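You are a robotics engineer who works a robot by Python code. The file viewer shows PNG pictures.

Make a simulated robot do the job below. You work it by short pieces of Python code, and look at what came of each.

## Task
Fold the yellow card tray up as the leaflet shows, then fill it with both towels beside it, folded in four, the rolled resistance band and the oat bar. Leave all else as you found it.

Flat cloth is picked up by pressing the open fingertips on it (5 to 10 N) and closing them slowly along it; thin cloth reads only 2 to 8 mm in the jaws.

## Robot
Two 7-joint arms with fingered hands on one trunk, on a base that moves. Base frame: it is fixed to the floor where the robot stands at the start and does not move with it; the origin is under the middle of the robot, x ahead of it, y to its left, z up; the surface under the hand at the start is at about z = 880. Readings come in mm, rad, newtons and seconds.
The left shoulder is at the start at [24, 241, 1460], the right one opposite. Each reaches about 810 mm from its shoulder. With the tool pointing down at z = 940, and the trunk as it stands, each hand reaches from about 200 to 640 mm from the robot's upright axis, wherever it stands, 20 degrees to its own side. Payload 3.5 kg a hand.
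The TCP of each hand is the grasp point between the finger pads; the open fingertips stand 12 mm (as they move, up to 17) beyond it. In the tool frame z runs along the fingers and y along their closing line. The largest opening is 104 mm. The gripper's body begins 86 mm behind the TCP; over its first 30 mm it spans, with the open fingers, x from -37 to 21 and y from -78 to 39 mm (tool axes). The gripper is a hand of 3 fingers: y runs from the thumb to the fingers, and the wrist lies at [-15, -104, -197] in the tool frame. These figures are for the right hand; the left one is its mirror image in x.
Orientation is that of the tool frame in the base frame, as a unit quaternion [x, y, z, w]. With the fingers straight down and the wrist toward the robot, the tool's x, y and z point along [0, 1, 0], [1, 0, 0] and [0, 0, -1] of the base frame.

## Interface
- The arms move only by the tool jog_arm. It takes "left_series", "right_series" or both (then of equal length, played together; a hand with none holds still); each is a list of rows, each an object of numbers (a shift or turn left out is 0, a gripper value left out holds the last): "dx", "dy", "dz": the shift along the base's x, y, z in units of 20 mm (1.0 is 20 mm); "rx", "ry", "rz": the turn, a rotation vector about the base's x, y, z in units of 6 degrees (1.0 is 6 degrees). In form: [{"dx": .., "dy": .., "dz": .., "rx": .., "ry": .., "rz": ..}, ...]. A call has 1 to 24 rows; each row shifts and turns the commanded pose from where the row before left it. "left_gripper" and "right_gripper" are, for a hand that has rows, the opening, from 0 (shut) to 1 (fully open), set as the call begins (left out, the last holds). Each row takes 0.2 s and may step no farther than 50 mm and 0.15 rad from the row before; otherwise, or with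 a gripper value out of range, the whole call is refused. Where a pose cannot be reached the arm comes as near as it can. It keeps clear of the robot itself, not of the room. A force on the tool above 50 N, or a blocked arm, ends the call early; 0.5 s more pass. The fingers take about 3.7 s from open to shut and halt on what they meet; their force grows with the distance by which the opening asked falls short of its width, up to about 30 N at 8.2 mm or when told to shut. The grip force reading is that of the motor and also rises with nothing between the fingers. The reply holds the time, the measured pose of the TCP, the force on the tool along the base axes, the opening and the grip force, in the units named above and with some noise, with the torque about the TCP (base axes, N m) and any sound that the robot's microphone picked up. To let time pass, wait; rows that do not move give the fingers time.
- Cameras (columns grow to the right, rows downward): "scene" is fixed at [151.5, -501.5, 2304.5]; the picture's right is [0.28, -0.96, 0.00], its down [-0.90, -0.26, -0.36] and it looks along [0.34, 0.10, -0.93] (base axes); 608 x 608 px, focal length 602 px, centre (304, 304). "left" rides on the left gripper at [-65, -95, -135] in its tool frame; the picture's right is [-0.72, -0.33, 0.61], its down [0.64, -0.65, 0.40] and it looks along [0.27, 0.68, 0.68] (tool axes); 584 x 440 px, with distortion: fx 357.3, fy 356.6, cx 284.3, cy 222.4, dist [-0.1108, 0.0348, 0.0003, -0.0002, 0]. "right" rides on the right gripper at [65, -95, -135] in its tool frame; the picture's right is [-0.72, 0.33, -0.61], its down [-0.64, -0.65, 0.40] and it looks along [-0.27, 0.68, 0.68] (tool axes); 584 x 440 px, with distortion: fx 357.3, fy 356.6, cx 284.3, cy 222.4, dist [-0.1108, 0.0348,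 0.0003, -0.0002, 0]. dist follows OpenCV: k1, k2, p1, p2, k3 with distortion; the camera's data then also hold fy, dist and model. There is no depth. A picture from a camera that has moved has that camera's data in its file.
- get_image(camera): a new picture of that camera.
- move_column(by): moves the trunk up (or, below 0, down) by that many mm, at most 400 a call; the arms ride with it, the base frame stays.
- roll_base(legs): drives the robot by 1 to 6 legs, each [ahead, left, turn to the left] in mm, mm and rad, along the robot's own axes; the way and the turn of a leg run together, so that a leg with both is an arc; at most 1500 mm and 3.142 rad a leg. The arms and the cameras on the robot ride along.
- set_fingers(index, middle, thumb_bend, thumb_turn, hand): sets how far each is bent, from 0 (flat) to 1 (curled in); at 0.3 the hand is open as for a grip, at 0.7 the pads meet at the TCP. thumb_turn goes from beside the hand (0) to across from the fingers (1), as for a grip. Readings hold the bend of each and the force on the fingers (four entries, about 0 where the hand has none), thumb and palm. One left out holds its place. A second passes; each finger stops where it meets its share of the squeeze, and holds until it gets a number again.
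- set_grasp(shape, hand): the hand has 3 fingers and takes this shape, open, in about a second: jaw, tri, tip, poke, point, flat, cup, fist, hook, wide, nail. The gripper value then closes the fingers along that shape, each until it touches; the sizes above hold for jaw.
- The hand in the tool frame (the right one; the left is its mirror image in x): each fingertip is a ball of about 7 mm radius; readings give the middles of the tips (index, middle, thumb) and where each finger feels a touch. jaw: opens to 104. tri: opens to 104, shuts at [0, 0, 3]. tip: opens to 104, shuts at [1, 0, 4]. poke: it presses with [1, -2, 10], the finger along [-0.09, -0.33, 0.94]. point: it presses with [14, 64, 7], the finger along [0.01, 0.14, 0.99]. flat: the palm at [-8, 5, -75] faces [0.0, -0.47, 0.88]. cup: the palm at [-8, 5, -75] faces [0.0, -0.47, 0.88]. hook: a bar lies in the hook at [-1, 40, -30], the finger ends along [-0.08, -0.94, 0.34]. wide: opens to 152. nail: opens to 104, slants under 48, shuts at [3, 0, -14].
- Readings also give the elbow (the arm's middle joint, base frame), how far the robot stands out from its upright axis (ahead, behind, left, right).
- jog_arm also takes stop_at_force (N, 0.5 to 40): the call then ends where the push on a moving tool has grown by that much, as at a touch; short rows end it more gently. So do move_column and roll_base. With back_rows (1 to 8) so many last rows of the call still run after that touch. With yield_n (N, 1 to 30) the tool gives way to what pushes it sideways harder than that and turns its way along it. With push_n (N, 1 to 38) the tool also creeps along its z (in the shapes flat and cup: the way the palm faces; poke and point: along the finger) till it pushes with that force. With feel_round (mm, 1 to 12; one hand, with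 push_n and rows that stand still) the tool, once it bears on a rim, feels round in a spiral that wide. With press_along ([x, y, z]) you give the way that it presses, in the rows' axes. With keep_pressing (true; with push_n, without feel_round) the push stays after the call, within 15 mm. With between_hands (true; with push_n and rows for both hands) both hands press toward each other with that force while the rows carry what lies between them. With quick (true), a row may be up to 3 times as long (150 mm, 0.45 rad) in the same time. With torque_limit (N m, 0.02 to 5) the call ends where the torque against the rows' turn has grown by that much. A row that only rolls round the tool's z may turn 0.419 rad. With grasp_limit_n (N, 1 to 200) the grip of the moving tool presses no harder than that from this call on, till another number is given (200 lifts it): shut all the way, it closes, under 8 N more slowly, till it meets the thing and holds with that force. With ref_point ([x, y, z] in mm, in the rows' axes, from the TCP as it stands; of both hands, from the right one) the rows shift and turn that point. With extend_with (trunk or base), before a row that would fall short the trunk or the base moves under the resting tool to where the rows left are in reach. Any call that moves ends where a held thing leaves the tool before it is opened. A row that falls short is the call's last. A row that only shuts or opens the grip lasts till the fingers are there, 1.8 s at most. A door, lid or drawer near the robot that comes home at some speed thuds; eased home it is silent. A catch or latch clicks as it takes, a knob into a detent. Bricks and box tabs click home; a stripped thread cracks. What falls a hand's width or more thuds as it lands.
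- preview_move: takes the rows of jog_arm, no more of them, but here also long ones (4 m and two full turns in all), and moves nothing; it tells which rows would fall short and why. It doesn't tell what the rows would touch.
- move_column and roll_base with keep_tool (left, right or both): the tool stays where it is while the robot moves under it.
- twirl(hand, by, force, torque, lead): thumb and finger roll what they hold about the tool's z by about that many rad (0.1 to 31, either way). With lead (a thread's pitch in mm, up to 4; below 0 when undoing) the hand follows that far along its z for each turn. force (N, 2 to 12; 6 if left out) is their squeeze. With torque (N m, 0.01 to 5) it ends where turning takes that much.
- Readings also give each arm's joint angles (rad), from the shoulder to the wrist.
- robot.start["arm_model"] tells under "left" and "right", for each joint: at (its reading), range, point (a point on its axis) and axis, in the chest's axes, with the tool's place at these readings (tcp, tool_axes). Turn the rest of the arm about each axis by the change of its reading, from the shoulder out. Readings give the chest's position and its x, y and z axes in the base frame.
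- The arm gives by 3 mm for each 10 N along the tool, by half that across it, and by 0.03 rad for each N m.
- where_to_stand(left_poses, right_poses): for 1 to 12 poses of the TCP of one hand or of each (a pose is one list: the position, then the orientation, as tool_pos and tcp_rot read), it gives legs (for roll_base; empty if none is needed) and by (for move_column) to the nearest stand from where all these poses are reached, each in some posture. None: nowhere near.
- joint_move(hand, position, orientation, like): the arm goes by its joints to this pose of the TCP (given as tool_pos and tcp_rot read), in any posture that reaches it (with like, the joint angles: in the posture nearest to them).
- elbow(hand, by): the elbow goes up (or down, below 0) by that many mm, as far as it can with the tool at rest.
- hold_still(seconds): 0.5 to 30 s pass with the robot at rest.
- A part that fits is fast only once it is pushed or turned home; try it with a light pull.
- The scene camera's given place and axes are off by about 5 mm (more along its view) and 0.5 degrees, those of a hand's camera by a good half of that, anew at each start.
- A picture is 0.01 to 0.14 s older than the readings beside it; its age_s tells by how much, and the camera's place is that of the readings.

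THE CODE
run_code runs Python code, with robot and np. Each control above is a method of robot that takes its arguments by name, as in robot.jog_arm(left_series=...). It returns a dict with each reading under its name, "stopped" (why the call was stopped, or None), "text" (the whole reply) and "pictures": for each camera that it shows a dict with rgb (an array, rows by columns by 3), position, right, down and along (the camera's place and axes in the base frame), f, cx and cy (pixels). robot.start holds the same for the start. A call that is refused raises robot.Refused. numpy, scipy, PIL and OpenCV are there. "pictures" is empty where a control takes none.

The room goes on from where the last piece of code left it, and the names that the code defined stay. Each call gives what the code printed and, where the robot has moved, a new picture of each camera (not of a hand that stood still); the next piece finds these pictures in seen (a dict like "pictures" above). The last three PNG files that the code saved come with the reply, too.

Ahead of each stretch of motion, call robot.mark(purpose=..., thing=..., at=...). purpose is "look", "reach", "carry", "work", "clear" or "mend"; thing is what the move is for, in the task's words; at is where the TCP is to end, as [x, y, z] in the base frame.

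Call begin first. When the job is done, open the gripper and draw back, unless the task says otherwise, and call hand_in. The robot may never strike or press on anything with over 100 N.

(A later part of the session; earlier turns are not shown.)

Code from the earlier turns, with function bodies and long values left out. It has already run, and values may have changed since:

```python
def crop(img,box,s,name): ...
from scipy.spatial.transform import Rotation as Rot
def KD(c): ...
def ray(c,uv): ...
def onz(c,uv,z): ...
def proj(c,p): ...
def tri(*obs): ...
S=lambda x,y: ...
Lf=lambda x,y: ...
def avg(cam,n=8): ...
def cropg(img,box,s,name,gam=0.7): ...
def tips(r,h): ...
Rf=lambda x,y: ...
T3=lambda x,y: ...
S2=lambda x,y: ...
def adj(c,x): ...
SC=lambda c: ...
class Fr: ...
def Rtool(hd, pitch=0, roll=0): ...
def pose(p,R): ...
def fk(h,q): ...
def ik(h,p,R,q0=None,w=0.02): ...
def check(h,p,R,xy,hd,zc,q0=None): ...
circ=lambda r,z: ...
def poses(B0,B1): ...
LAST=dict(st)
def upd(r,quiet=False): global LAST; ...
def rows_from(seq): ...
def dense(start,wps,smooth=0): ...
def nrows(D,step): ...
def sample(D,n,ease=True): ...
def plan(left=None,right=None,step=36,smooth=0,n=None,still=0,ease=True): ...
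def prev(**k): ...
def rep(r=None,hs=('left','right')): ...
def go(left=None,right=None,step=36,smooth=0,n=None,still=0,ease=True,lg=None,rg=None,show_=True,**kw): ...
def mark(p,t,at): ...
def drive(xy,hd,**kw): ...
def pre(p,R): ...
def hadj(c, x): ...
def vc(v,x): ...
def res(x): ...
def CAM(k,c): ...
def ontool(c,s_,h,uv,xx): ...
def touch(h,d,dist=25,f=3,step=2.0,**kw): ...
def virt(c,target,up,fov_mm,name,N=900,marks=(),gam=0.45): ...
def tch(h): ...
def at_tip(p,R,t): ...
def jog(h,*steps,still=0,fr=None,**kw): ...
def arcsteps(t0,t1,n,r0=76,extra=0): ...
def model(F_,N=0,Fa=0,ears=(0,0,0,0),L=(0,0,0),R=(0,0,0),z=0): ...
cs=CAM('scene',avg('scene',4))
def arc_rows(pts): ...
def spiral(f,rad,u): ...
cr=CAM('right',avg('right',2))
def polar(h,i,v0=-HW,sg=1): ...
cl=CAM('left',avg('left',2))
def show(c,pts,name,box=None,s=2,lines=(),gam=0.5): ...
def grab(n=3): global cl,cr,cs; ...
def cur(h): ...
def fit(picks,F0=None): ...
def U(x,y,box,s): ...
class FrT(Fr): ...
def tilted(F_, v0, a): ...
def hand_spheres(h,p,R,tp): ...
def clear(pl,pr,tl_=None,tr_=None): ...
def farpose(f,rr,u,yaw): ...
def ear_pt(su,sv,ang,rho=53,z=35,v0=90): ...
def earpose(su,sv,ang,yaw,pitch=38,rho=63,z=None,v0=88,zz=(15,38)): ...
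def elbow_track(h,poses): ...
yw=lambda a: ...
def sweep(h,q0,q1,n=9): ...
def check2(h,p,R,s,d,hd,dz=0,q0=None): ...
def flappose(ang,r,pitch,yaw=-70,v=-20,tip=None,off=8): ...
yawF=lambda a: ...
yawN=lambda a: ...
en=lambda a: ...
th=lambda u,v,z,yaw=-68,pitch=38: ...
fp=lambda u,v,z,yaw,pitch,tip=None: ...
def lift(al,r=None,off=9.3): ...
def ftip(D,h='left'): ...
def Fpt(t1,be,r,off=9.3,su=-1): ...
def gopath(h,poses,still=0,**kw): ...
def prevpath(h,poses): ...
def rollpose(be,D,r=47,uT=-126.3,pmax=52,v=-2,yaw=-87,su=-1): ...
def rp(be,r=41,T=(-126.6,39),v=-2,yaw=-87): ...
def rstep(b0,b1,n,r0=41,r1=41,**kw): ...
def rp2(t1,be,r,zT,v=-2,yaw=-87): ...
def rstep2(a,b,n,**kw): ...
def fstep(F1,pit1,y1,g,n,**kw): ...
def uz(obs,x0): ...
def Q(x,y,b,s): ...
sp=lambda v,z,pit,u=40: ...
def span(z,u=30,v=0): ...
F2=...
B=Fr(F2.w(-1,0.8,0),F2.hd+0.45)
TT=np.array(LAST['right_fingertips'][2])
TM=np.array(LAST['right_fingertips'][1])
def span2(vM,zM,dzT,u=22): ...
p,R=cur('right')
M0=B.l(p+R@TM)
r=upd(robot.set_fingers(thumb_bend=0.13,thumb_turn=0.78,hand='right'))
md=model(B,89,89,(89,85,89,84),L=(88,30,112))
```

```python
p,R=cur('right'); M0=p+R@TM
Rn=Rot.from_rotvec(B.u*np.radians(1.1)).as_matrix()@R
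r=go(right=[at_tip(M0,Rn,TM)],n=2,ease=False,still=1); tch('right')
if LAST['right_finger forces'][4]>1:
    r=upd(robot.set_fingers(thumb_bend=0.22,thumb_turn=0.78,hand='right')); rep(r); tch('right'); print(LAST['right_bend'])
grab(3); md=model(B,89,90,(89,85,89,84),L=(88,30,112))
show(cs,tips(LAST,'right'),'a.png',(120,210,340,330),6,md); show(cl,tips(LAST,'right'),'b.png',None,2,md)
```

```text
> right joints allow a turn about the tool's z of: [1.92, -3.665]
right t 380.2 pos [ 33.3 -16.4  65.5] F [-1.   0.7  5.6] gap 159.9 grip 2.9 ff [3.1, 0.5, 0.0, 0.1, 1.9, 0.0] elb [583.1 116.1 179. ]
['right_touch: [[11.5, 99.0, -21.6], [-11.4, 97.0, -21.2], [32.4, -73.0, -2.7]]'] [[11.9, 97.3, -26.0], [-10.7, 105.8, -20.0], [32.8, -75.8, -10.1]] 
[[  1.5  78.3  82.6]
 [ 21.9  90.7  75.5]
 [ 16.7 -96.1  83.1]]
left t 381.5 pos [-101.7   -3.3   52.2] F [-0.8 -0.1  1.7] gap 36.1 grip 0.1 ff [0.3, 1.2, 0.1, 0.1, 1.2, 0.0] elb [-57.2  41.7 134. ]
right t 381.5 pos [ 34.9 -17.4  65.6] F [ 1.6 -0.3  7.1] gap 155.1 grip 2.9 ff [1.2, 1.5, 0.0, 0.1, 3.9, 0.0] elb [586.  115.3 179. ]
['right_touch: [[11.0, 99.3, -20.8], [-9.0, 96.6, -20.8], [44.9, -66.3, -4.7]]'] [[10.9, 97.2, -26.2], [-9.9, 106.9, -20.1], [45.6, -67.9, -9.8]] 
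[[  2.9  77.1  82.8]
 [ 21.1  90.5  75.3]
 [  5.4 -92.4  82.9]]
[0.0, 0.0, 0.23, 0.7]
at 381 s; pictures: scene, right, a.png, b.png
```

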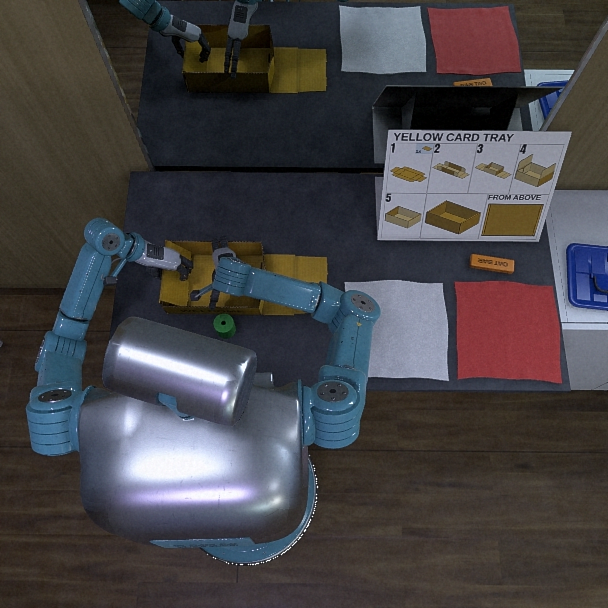

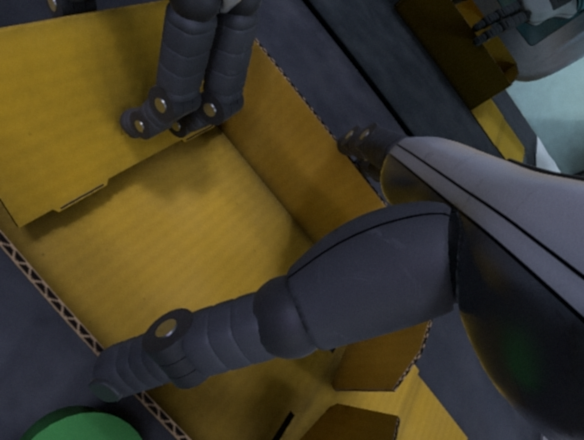

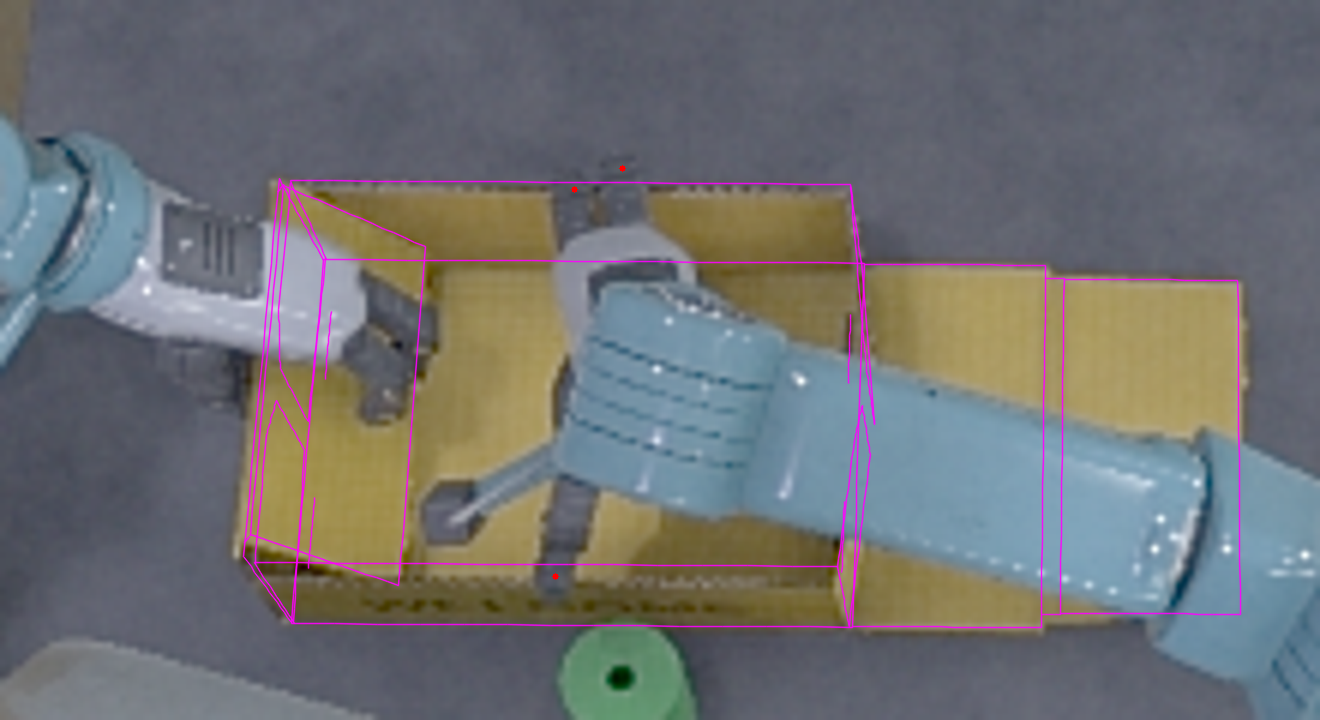

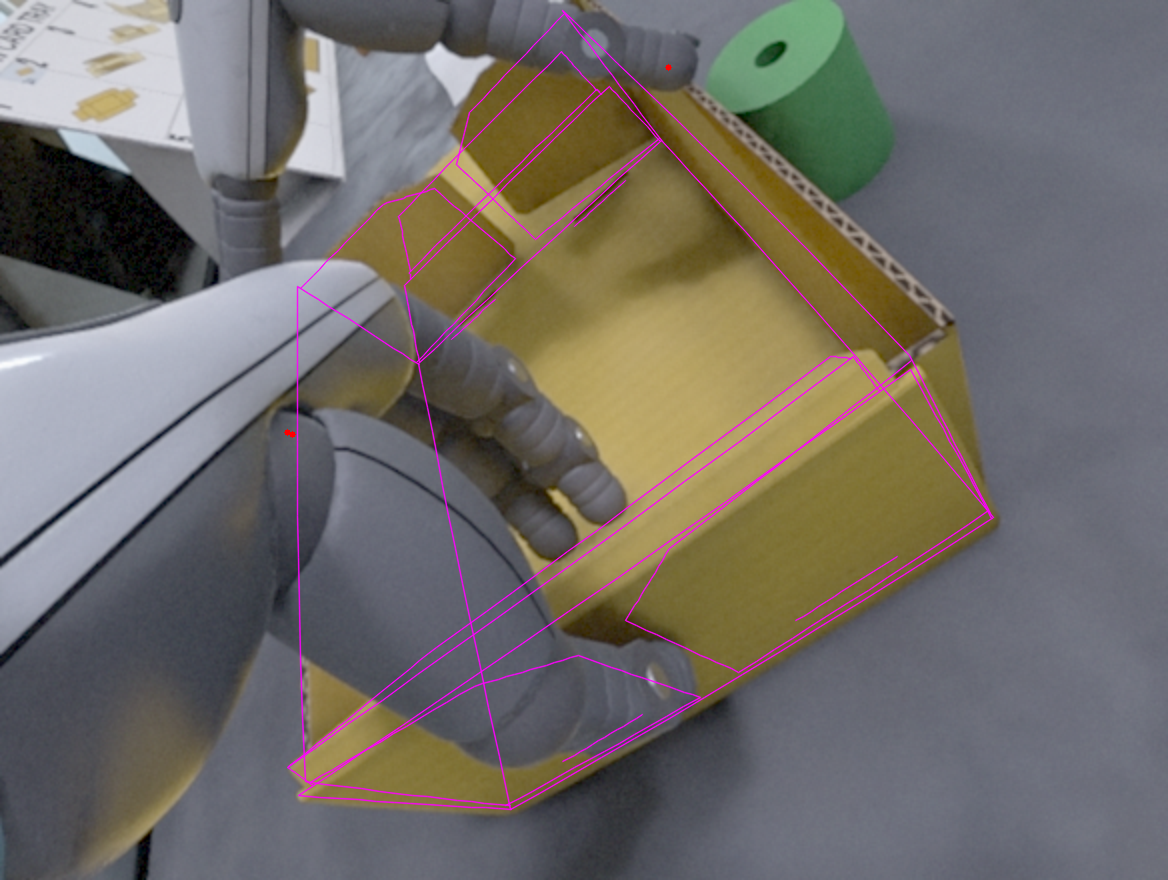

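```python
r=jog('right',(0,2,0),(0,2,0),(0,1.8,0),still=1); rep(r,['left'])
grab(3); md=model(B,88,88,(89,85,89,84),L=(88,30,112))
show(cs,tips(LAST,'right'),'a.png',(120,210,340,330),6,md); show(cl,tips(LAST,'right'),'b.png',None,2,md)
```

```text
STOP stopped in row 3 (right hand): the held thing left the tool; the commanded pose is now the measured one
  > right joints allow a turn about the tool's z of: [2.094, -3.665]
  > stopped in row 3 (right hand): the held thing left the tool; the commanded pose is now the measured one
right t 382.4 pos [ 34.6 -11.1  64.1] F [-0.2 -0.1  2.2] gap 150.6 grip 0.8 ff [1.1, 0.4, 0.0, 0.1, 0.0, 0.1] elb [585.3 116.5 180. ]
['right_touch: [[9.7, 100.2, -22.1], [-8.6, 98.9, -22.3], -]'] [[10.7, 98.7, -26.7], [-9.3, 108.9, -23.0], [53.4, -60.1, -10.3]] 
[[  2.8  85.   82.4]
 [ 20.1  98.9  77.5]
 [ -4.6 -80.1  80.5]]
STOP stopped in row 3 (right hand): the held thing left the tool; the commanded pose is now the measured one
  > right joints allow a turn about the tool's z of: [2.094, -3.665]
  > stopped in row 3 (right hand): the held thing left the tool; the commanded pose is now the measured one
left t 382.4 pos [-101.9   -3.2   51.9] F [-0.7 -0.9  1.6] gap 38.1 grip 0.0 ff [0.3, 1.1, 0.0, 0.1, 1.3, 0.0] elb [-57.2  41.7 134. ]
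at 383 s; pictures: scene, right, a.png, b.png
```

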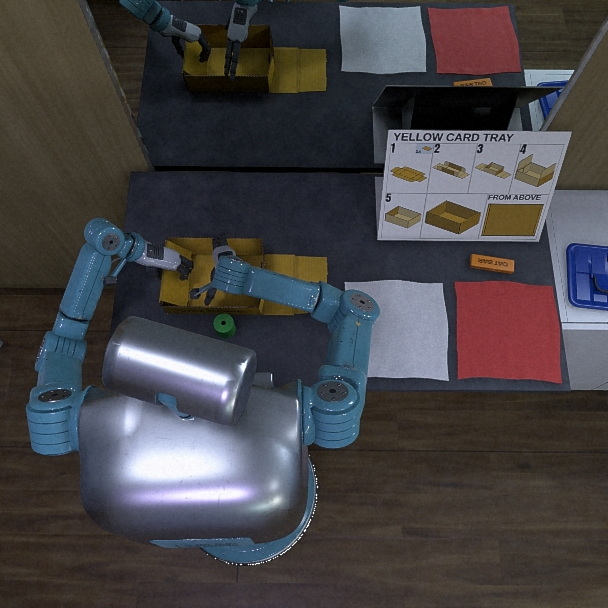

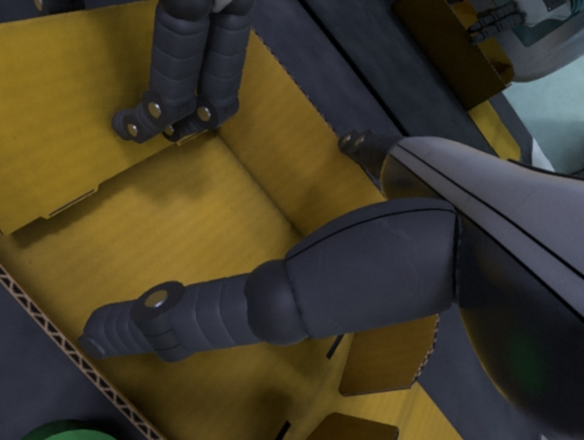

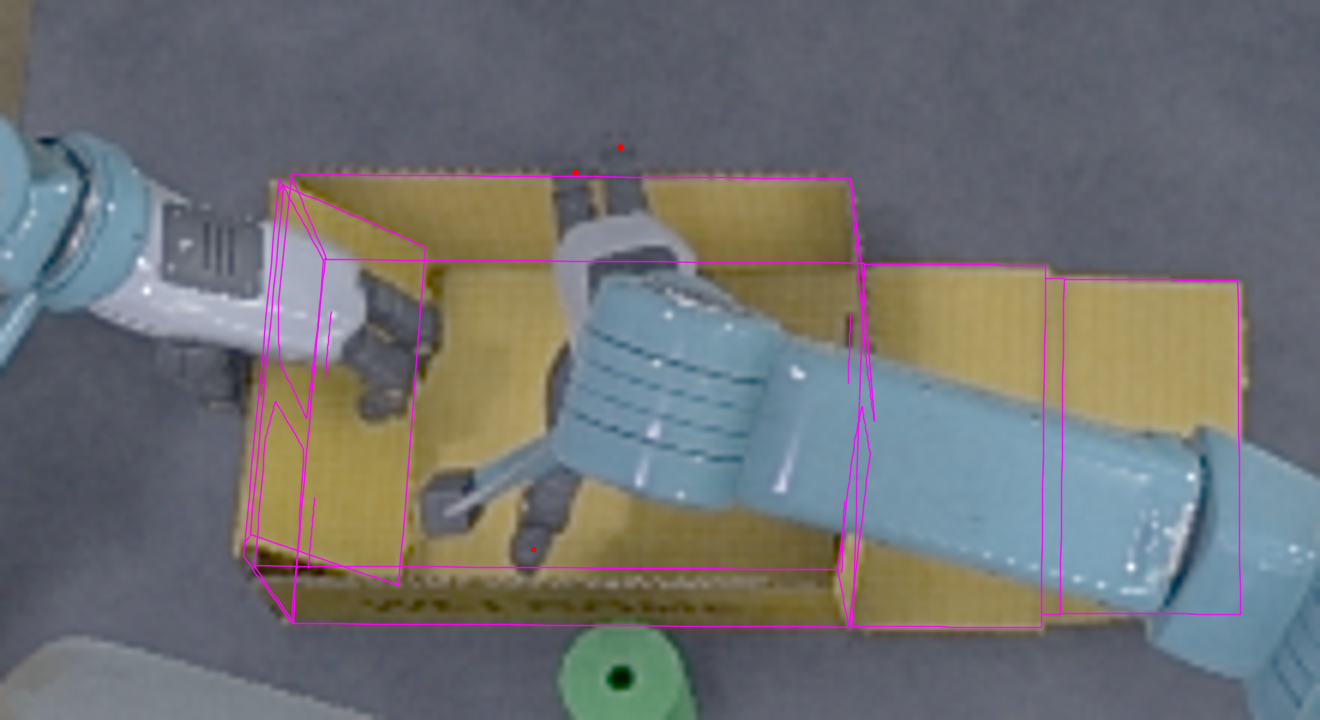

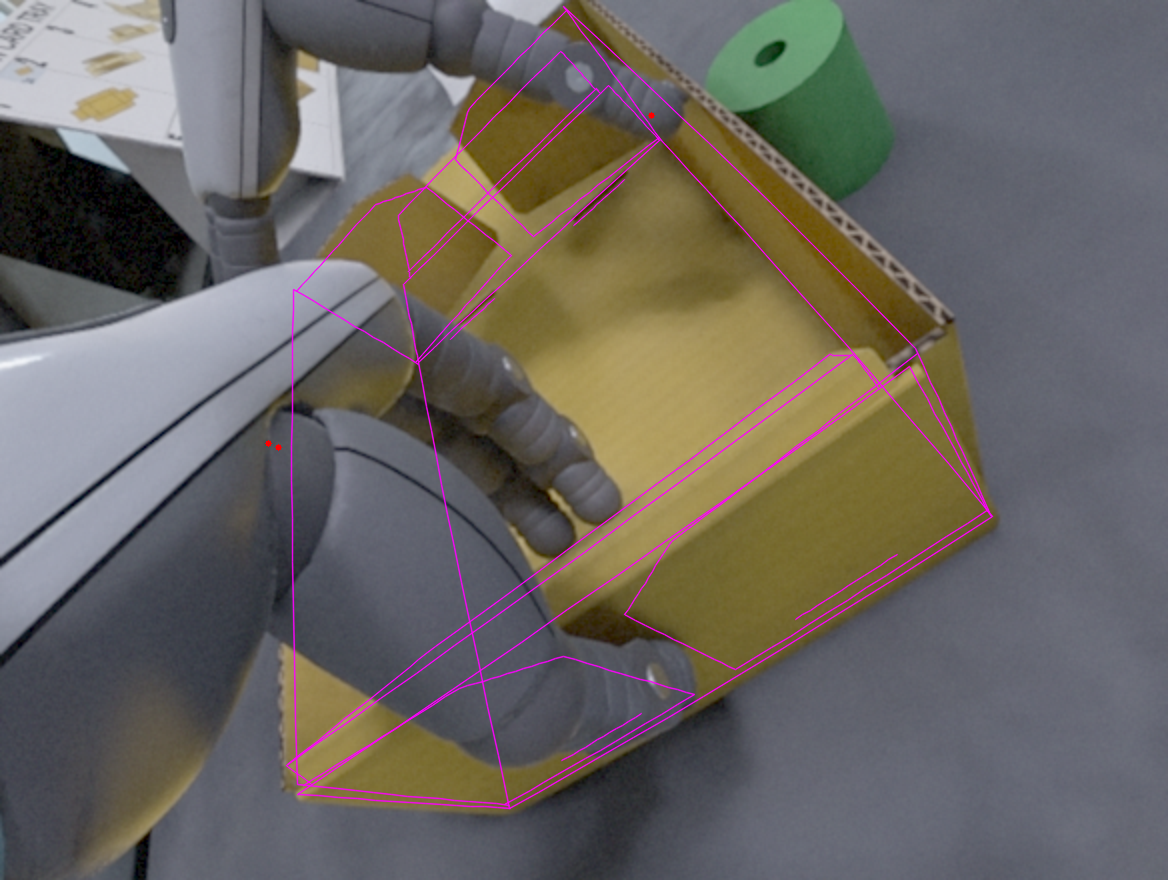

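```python
r=jog('right',(0,3,6),(0,2,12),(0,0,8))
r=upd(robot.set_grasp(shape='wide',hand='right')); print(LAST['right_fingertips'],LAST['right_bend'])
r=upd(robot.set_fingers(index=0,middle=0,hand='right'))
r=upd(robot.hold_still(seconds=1.5)); print(LAST['right_fingertips'],LAST['right_bend']); rep(r)
TT=np.array(LAST['right_fingertips'][2]); TM=np.array(LAST['right_fingertips'][1]); print(np.linalg.norm(TT-TM))
w=span2(101,78,12); print(B.l(w[0]+np.array(LAST['right_fingertips'])@w[1].T))
grab(4); md=model(B,83,83,(89,85,89,84),L=(88,30,112))
show(cs,tips(LAST,'right'),'a.png',(120,210,340,330),6,md); show(cr,tips(LAST,'right'),'c.png',None,2,md)
```

```text
> right joints allow a turn about the tool's z of: [2.094, -3.665]
right t 383.6 pos [34.5 -6.3 90.2] F [-0.3 -0.4  0.1] gap 149.5 grip 0.1 ff [0.0, 0.0, 0.1, 0.0, 0.1, 0.0] elb [580.5 125.1 191. ]
[] [[12.2, 98.0, -26.5], [-10.3, 105.7, -18.7], [58.1, -59.9, -13.3]] 
[[  1.5  88.7 108.3]
 [ 21.8 100.4  99.5]
 [ -9.3 -75.9 109.8]]
[[5.7, 83.6, -15.0], [-11.2, 84.9, -12.3], [4.1, -83.9, -13.9]] [0.14, 0.15, 0.0, 1.0]
[[11.2, 96.5, -24.8], [-10.6, 106.7, -18.6], [-0.1, -83.0, -15.1]] [0.0, 0.0, 0.0, 1.0]
left t 387.3 pos [-101.8   -3.    52.3] F [-0.8  0.1  1.5] gap 37.0 grip 0.0 ff [0.6, 1.0, 0.0, 0.0, 1.3, 0.0] elb [-57.2  41.7 134. ]
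right t 387.3 pos [34.4 -6.3 90.1] F [-0.3 -0.4  0. ] gap 165.5 grip 0.0 ff [0.1, 0.0, 0.0, 0.0, 0.0, 0.0] elb [580.5 125.1 191. ]
190.02260391858647
[[  0.8  90.2  85.1]
 [ 22.  101.   78. ]
 [ 22.  -88.6  90. ]]
at 387 s; pictures: scene, right, a.png, c.png
```

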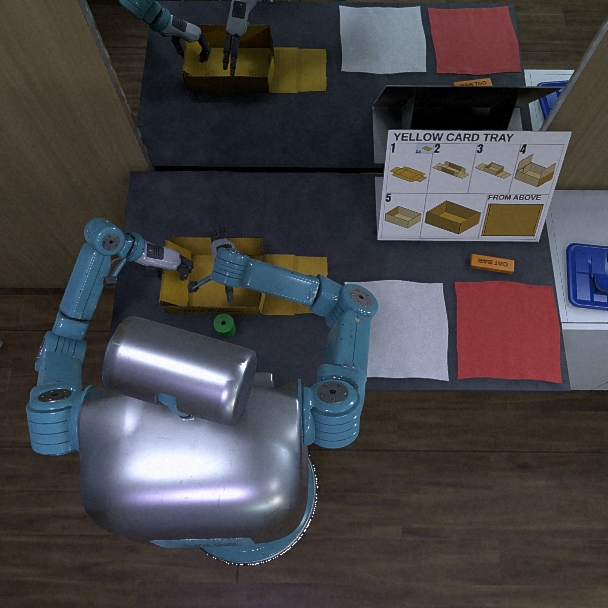

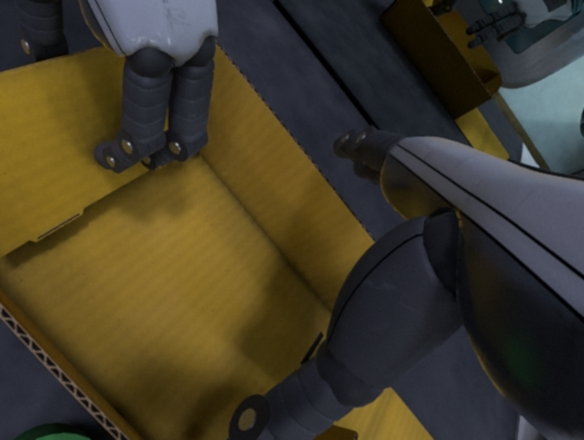

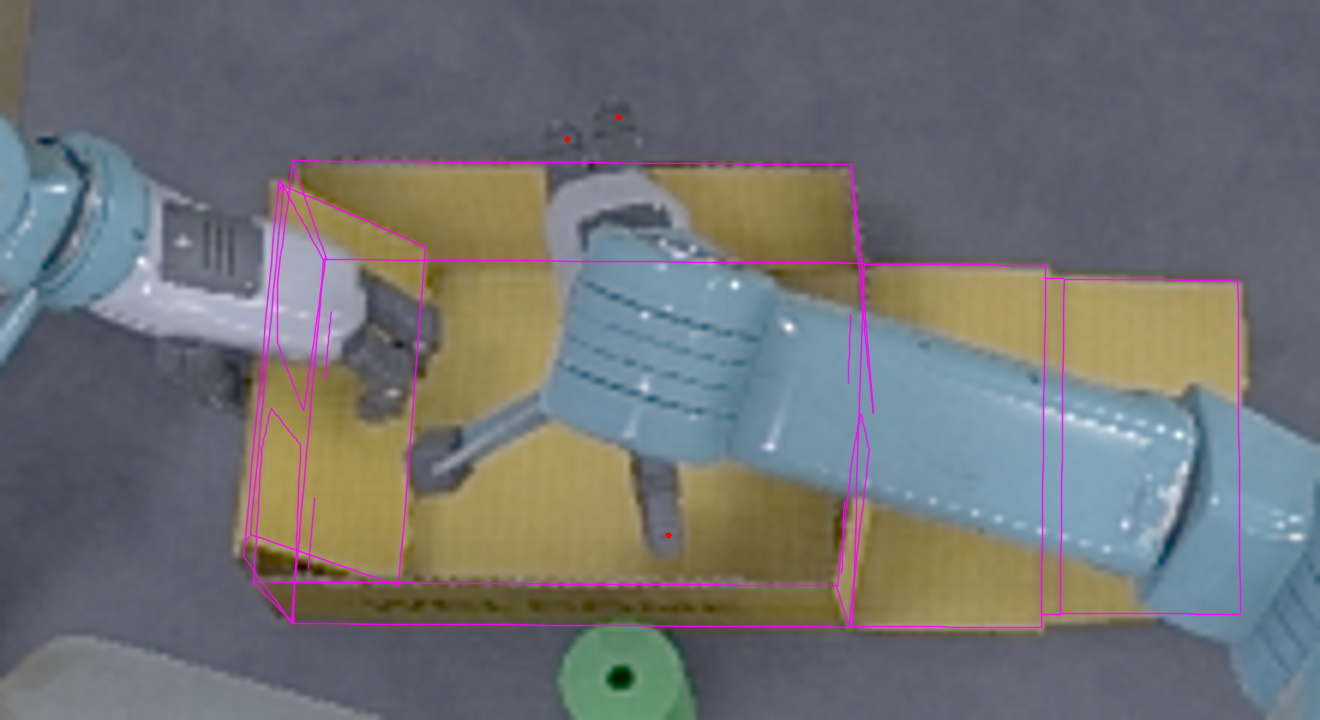

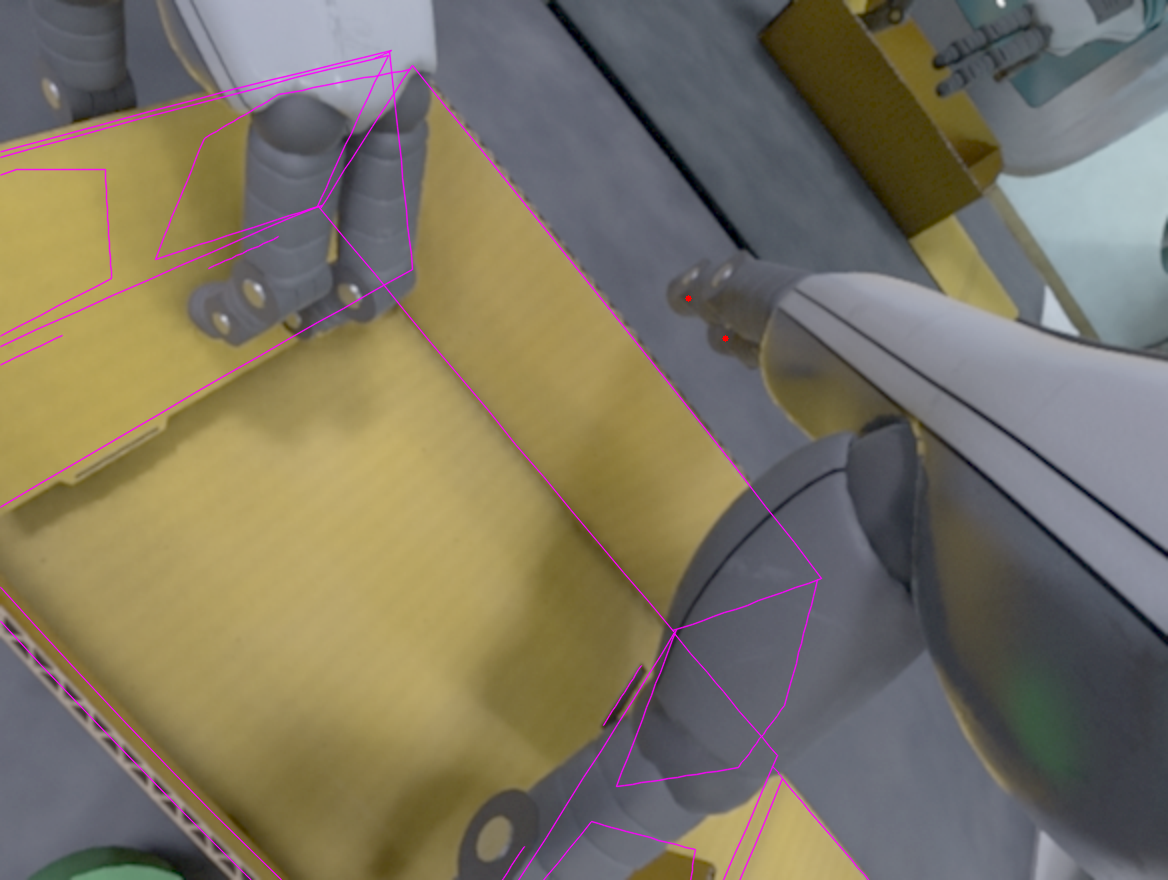

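```python
mark('work','both long walls of the yellow tray',span2(92,75,0)[0])
r=go(right=[span2(104,90,12),span2(102.5,80,14)],smooth=2,n=4)
r=go(right=[span2(101,74.5,16),span2(95,73,17),span2(89.5,73,17)],n=8,ease=False,stop_at_force=8); tch('right')
grab(2); md=model(B,83,92,(89,85,89,84),L=(88,30,112)); show(cs,tips(LAST,'right'),'a.png',(120,210,340,330),6,md)
T=B.l(tips(LAST,'right')[2])
if T[1]<-98:
    r=go(right=[span2(89.5,74,8),span2(90.5,75,1)],n=6,ease=False,stop_at_force=8); tch('right'); rep(r,['left'])
grab(3); md=model(B,87,91,(89,85,89,84),L=(88,30,112))
show(cs,tips(LAST,'right'),'c.png',(120,210,340,330),6,md); show(cl,tips(LAST,'right'),'b.png',None,2,md)
```

```text
> right joints allow a turn about the tool's z of: [2.094, -2.967]
right t 388.6 pos [17.7 -6.1 71.3] F [-0.5  0.   0.9] gap 165.5 grip 0.1 ff [0.1, 0.0, 0.0, 0.1, 0.0, 0.0] elb [556.2 131.1 193. ]
  > right joints allow a turn about the tool's z of: [1.92, -3.142]
right t 390.7 pos [ 16.7 -16.9  68.6] F [-0.7  3.   5.2] gap 167.4 grip 2.3 ff [0.0, 4.6, 0.0, 0.0, 0.0, 0.0] elb [561.1 133.8 201. ]
['right_touch: [-, [-9.7, 96.4, -18.4], -]'] [[9.5, 98.3, -26.9], [-11.7, 103.1, -16.0], [-0.1, -83.0, -15.1]] 
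[[  1.7  82.7  86.7]
 [ 22.6  87.7  75.3]
 [ 21.6 -98.1  91. ]]
  > right joints allow a turn about the tool's z of: [1.745, -4.014]
right t 392.4 pos [ 17.1 -19.   60.5] F [-1.   0.6  3.7] gap 166.9 grip 1.9 ff [0.7, 1.4, 0.1, 0.0, 2.2, 0.0] elb [564.1 129.8 195. ]
['right_touch: [[12.2, 101.5, -21.1], [-11.1, 102.5, -21.4], [-1.4, -76.5, -12.7]]'] [[11.7, 96.8, -26.1], [-11.6, 108.5, -23.4], [-0.1, -84.1, -16.6]] 
[[  -0.3   78.    82.7]
 [  22.3   90.9   79.5]
 [  22.  -102.2   80.4]]
  > right joints allow a turn about the tool's z of: [1.745, -4.014]
left t 392.4 pos [-102.    -3.3   52.1] F [-0.9 -0.5  0.8] gap 38.4 grip 0.0 ff [1.2, 0.2, 0.1, 0.0, 1.2, 0.1] elb [-57.2  41.7 135. ]
at 392 s; pictures: scene, right, a.png, c.png, b.png
```

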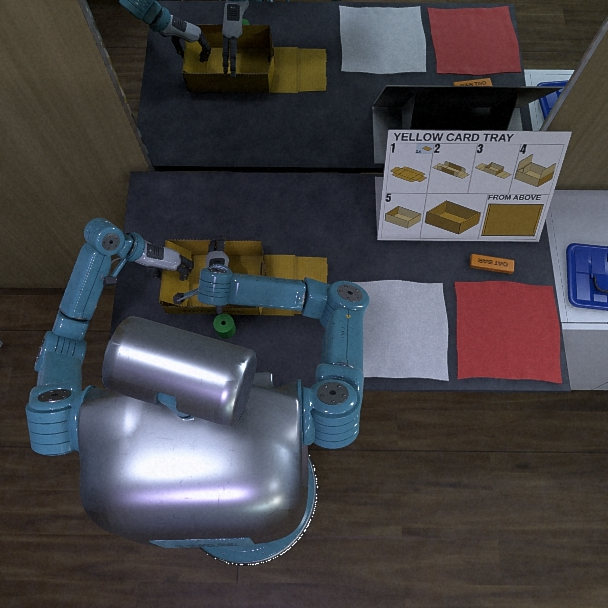

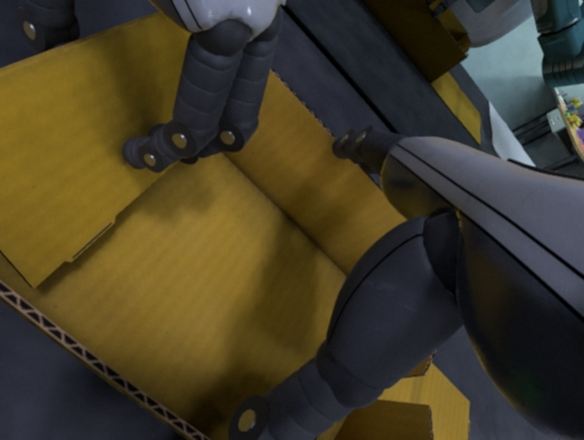

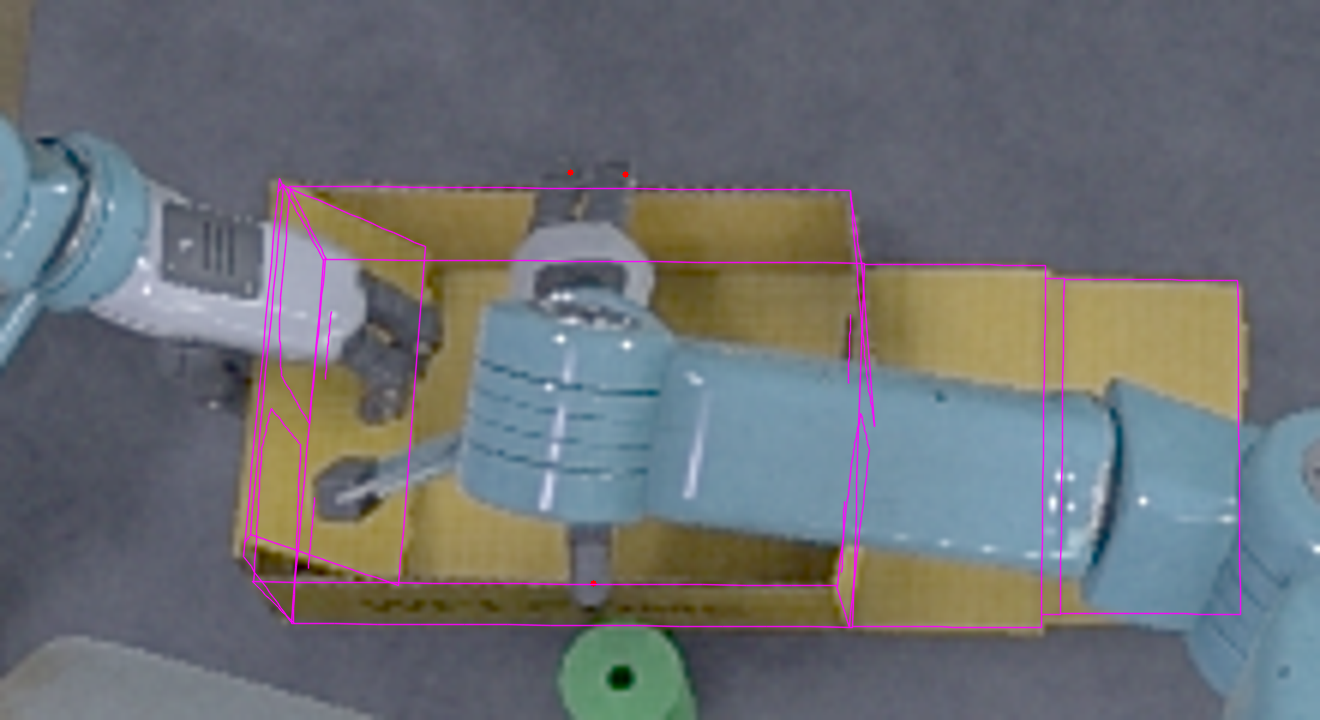

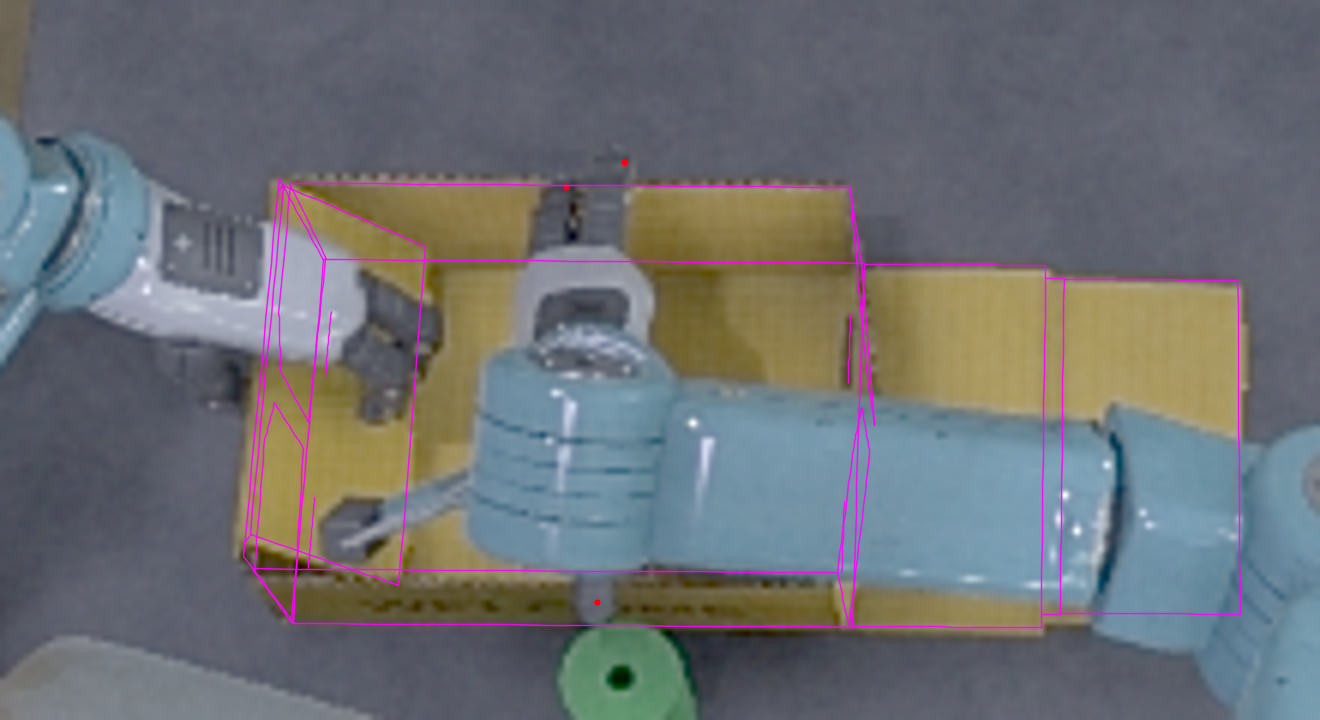

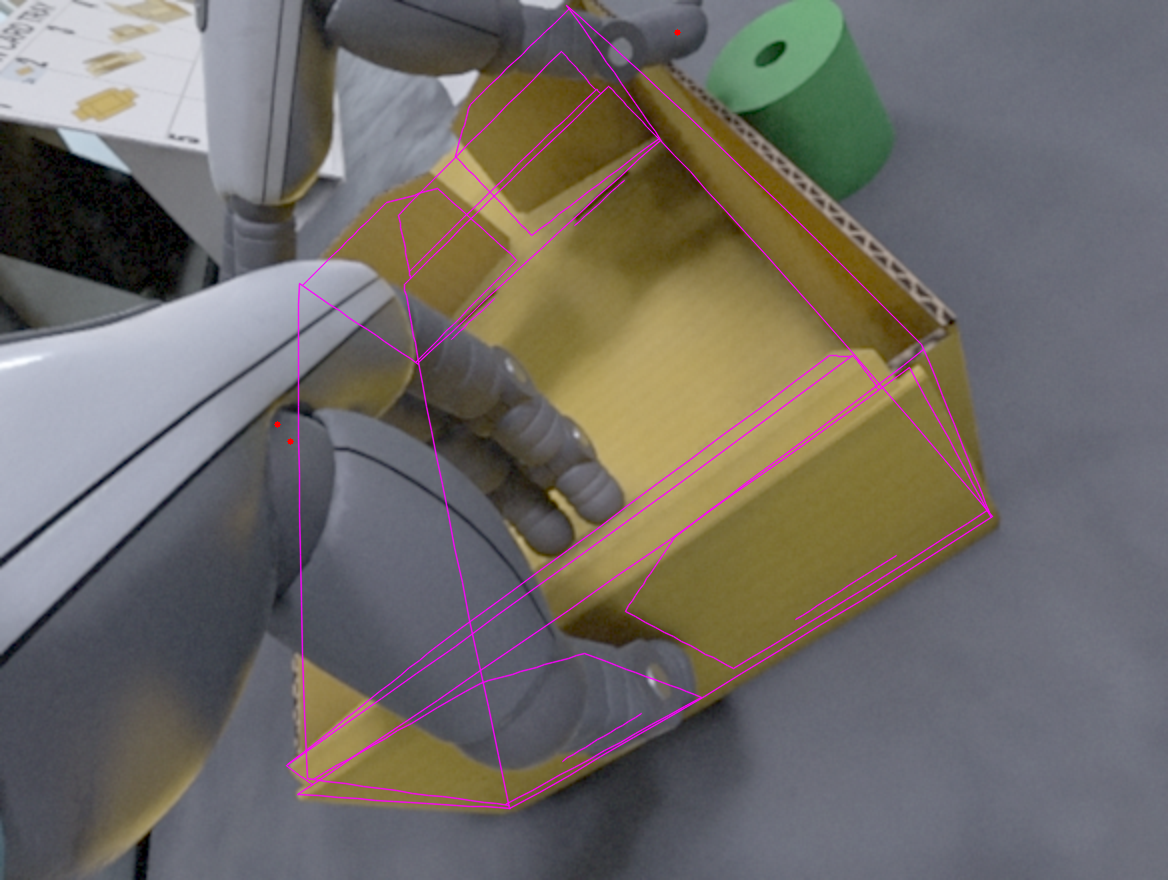

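```python
r=jog('right',(0,1.7,-1),(0,1.7,-1),(0,1,-1),still=1); rep(r,['left'])
grab(4); md=model(B,87,87,(89,85,89,84),L=(88,30,112))
show(cs,tips(LAST,'right'),'c.png',(120,210,340,330),6,md); show(cl,tips(LAST,'right'),'b.png',None,2,md)
```

```text
> right joints allow a turn about the tool's z of: [1.745, -3.84]
right t 393.7 pos [ 16.2 -13.5  60.3] F [-0.6  0.5  9.5] gap 166.3 grip 5.1 ff [5.1, 0.0, 0.0, 0.1, 4.8, 0.0] elb [563.5 131.1 196. ]
['right_touch: [[12.0, 94.1, -20.9], -, [-0.9, -76.5, -14.2]]'] [[11.3, 97.5, -25.3], [-10.6, 107.0, -20.4], [-0.7, -83.6, -16.3]] 
[[ -0.6  84.1  81.7]
 [ 20.7  94.6  76.4]
 [ 21.6 -96.2  79.9]]
  > right joints allow a turn about the tool's z of: [1.745, -3.84]
left t 393.7 pos [-101.9   -3.3   52.5] F [-0.9  0.1  1.6] gap 36.7 grip 0.0 ff [0.5, 1.0, 0.0, 0.0, 1.3, 0.0] elb [-57.2  41.7 135. ]
at 394 s; pictures: scene, right, c.png, b.png
```

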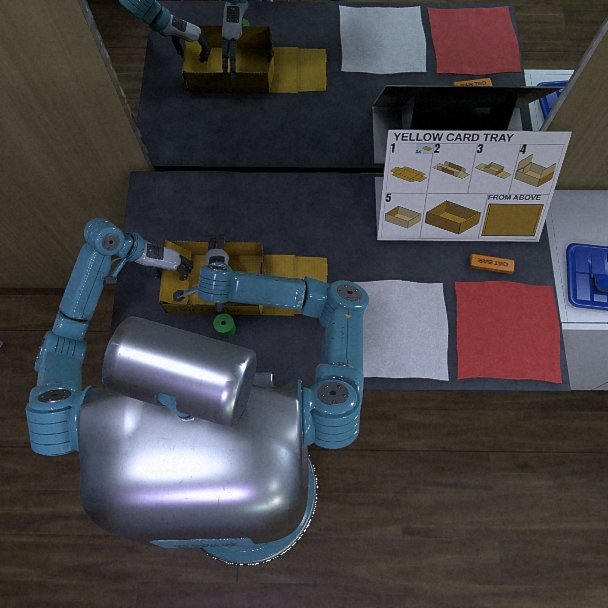

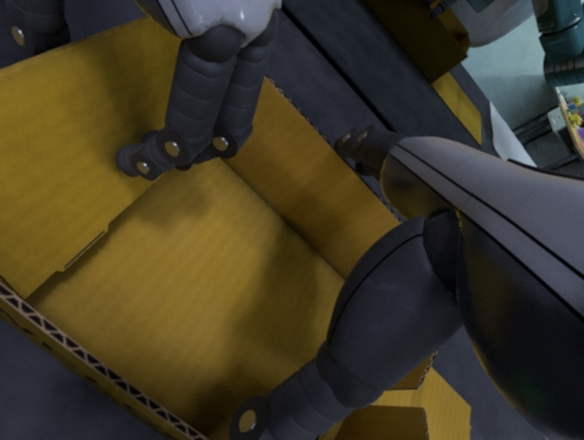

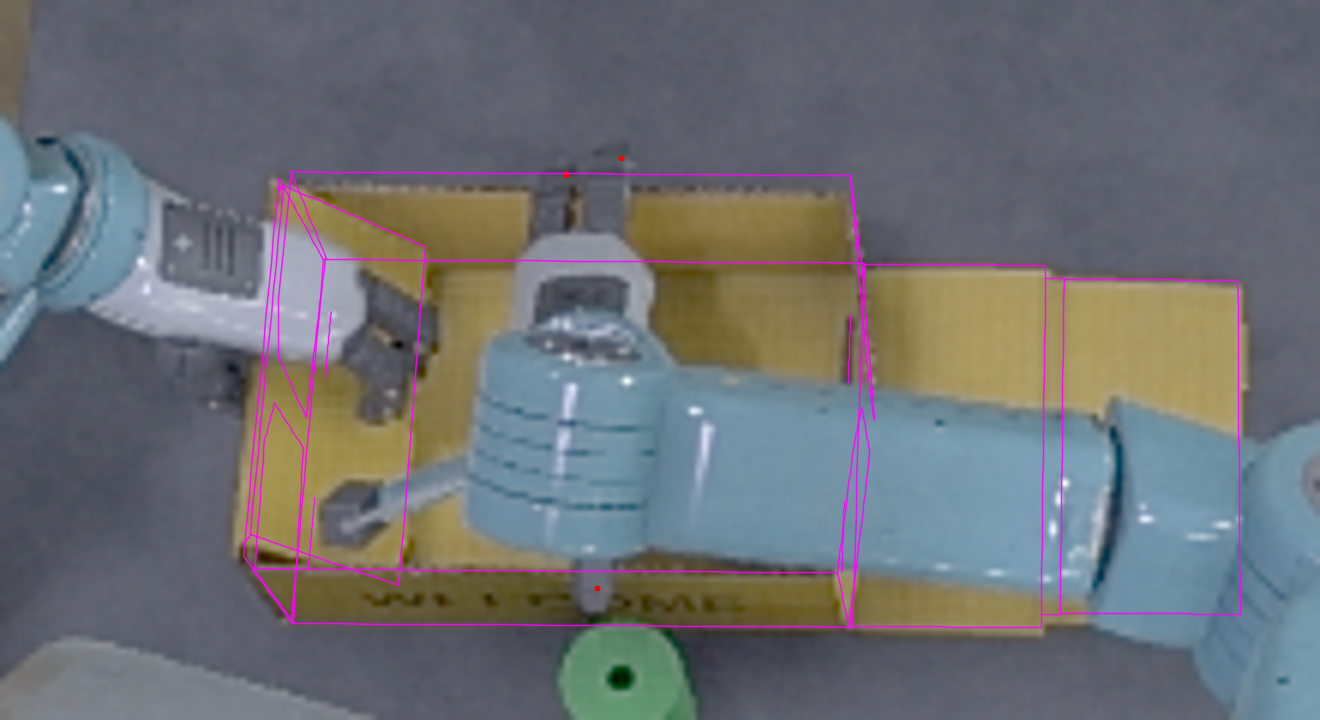

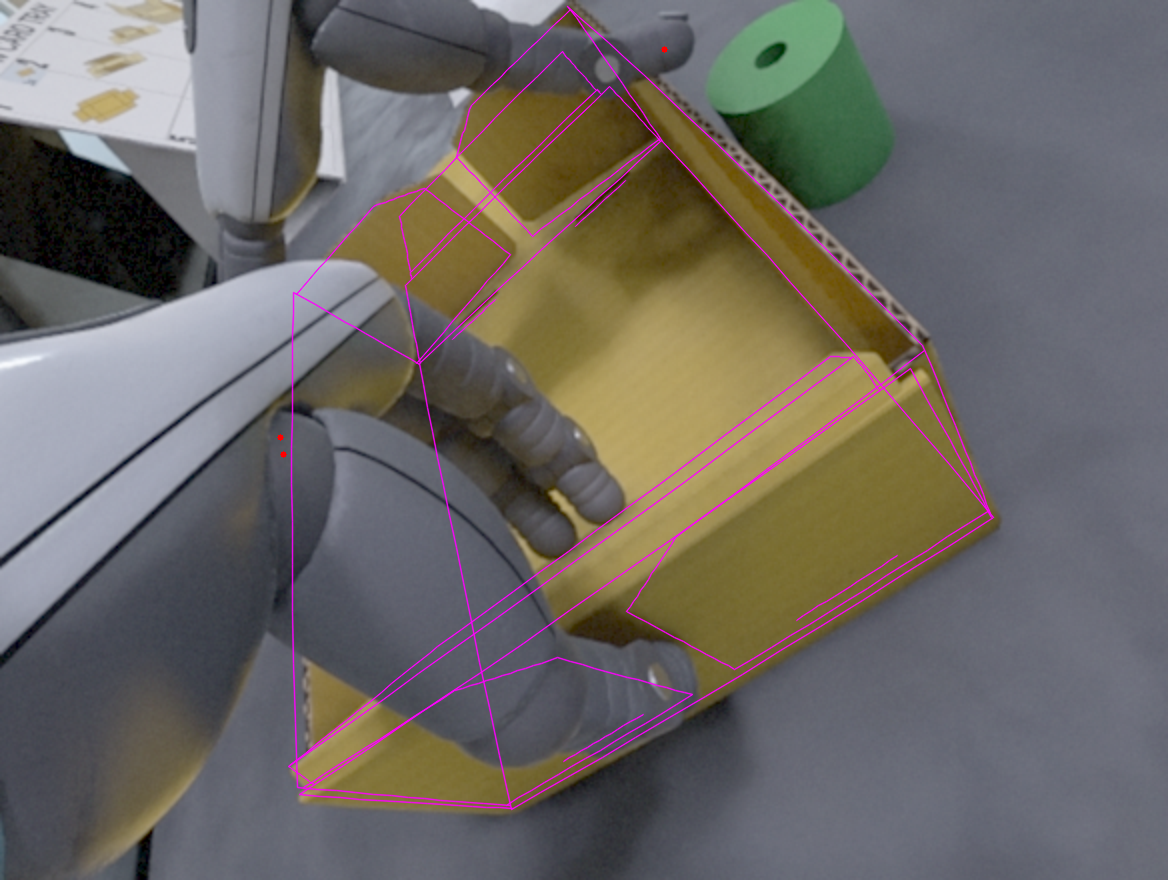

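```python
r=jog('right',(0,1.2,0),(0,1.0,0))
mark('work','left inner wall of the yellow tray',B.w(-113,-3,48))
r=jog('left',(-3,0,-1.5),(-2.5,0,-1.5),still=3,left_gripper=25/152,grasp_limit_n=12); rep(r,['right'])
grab(3); md=model(B,89,90,(89,85,89,84),L=(89,50,110))
show(cr,[],'c.png',None,2,md); show(cl,tips(LAST,'left'),'b.png',None,2,md)
```

```text
> right joints allow a turn about the tool's z of: [1.745, -3.84]
right t 394.4 pos [ 16.3 -11.6  60.7] F [-1.1  0.1  9. ] gap 165.2 grip 4.2 ff [4.0, 0.0, 0.1, 0.0, 4.5, 0.1] elb [563.5 131.1 197. ]
['right_touch: [[10.1, 91.6, -20.1], -, [-1.8, -76.7, -13.3]]'] [[10.5, 96.5, -24.5], [-10.8, 105.5, -19.9], [0.7, -84.5, -16.6]] 
[[  0.3  85.   81.5]
 [ 21.   95.   76.5]
 [ 20.5 -95.3  80.5]]
  > left joints allow a turn about the tool's z of: [2.443, -1.92]
left t 395.9 pos [-109.1   -3.6   49.5] F [-3.4 -0.4  2.1] gap 23.8 grip 4.5 ff [2.3, 0.1, 0.0, 0.0, 6.1, 0.0] elb [-61.2  38.7 134. ]
['left_touch: [[-5.4, 8.5, 4.2], -, [-1.0, -10.4, 1.6]]'] [[-6.4, 14.2, 2.8], [11.4, 17.8, 1.2], [0.6, -15.1, 2.5]] 
[[ -94.5   -9.    46.8]
 [ -92.1    9.    48.4]
 [-124.2   -4.    46.9]]
  > left joints allow a turn about the tool's z of: [2.443, -1.92]
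right t 395.9 pos [ 16.4 -11.5  60.7] F [-0.5  0.1  9.2] gap 165.2 grip 3.7 ff [4.0, 0.0, 0.0, 0.0, 4.5, 0.0] elb [563.5 131.1 197. ]
at 396 s; pictures: scene, left, c.png, b.png
```

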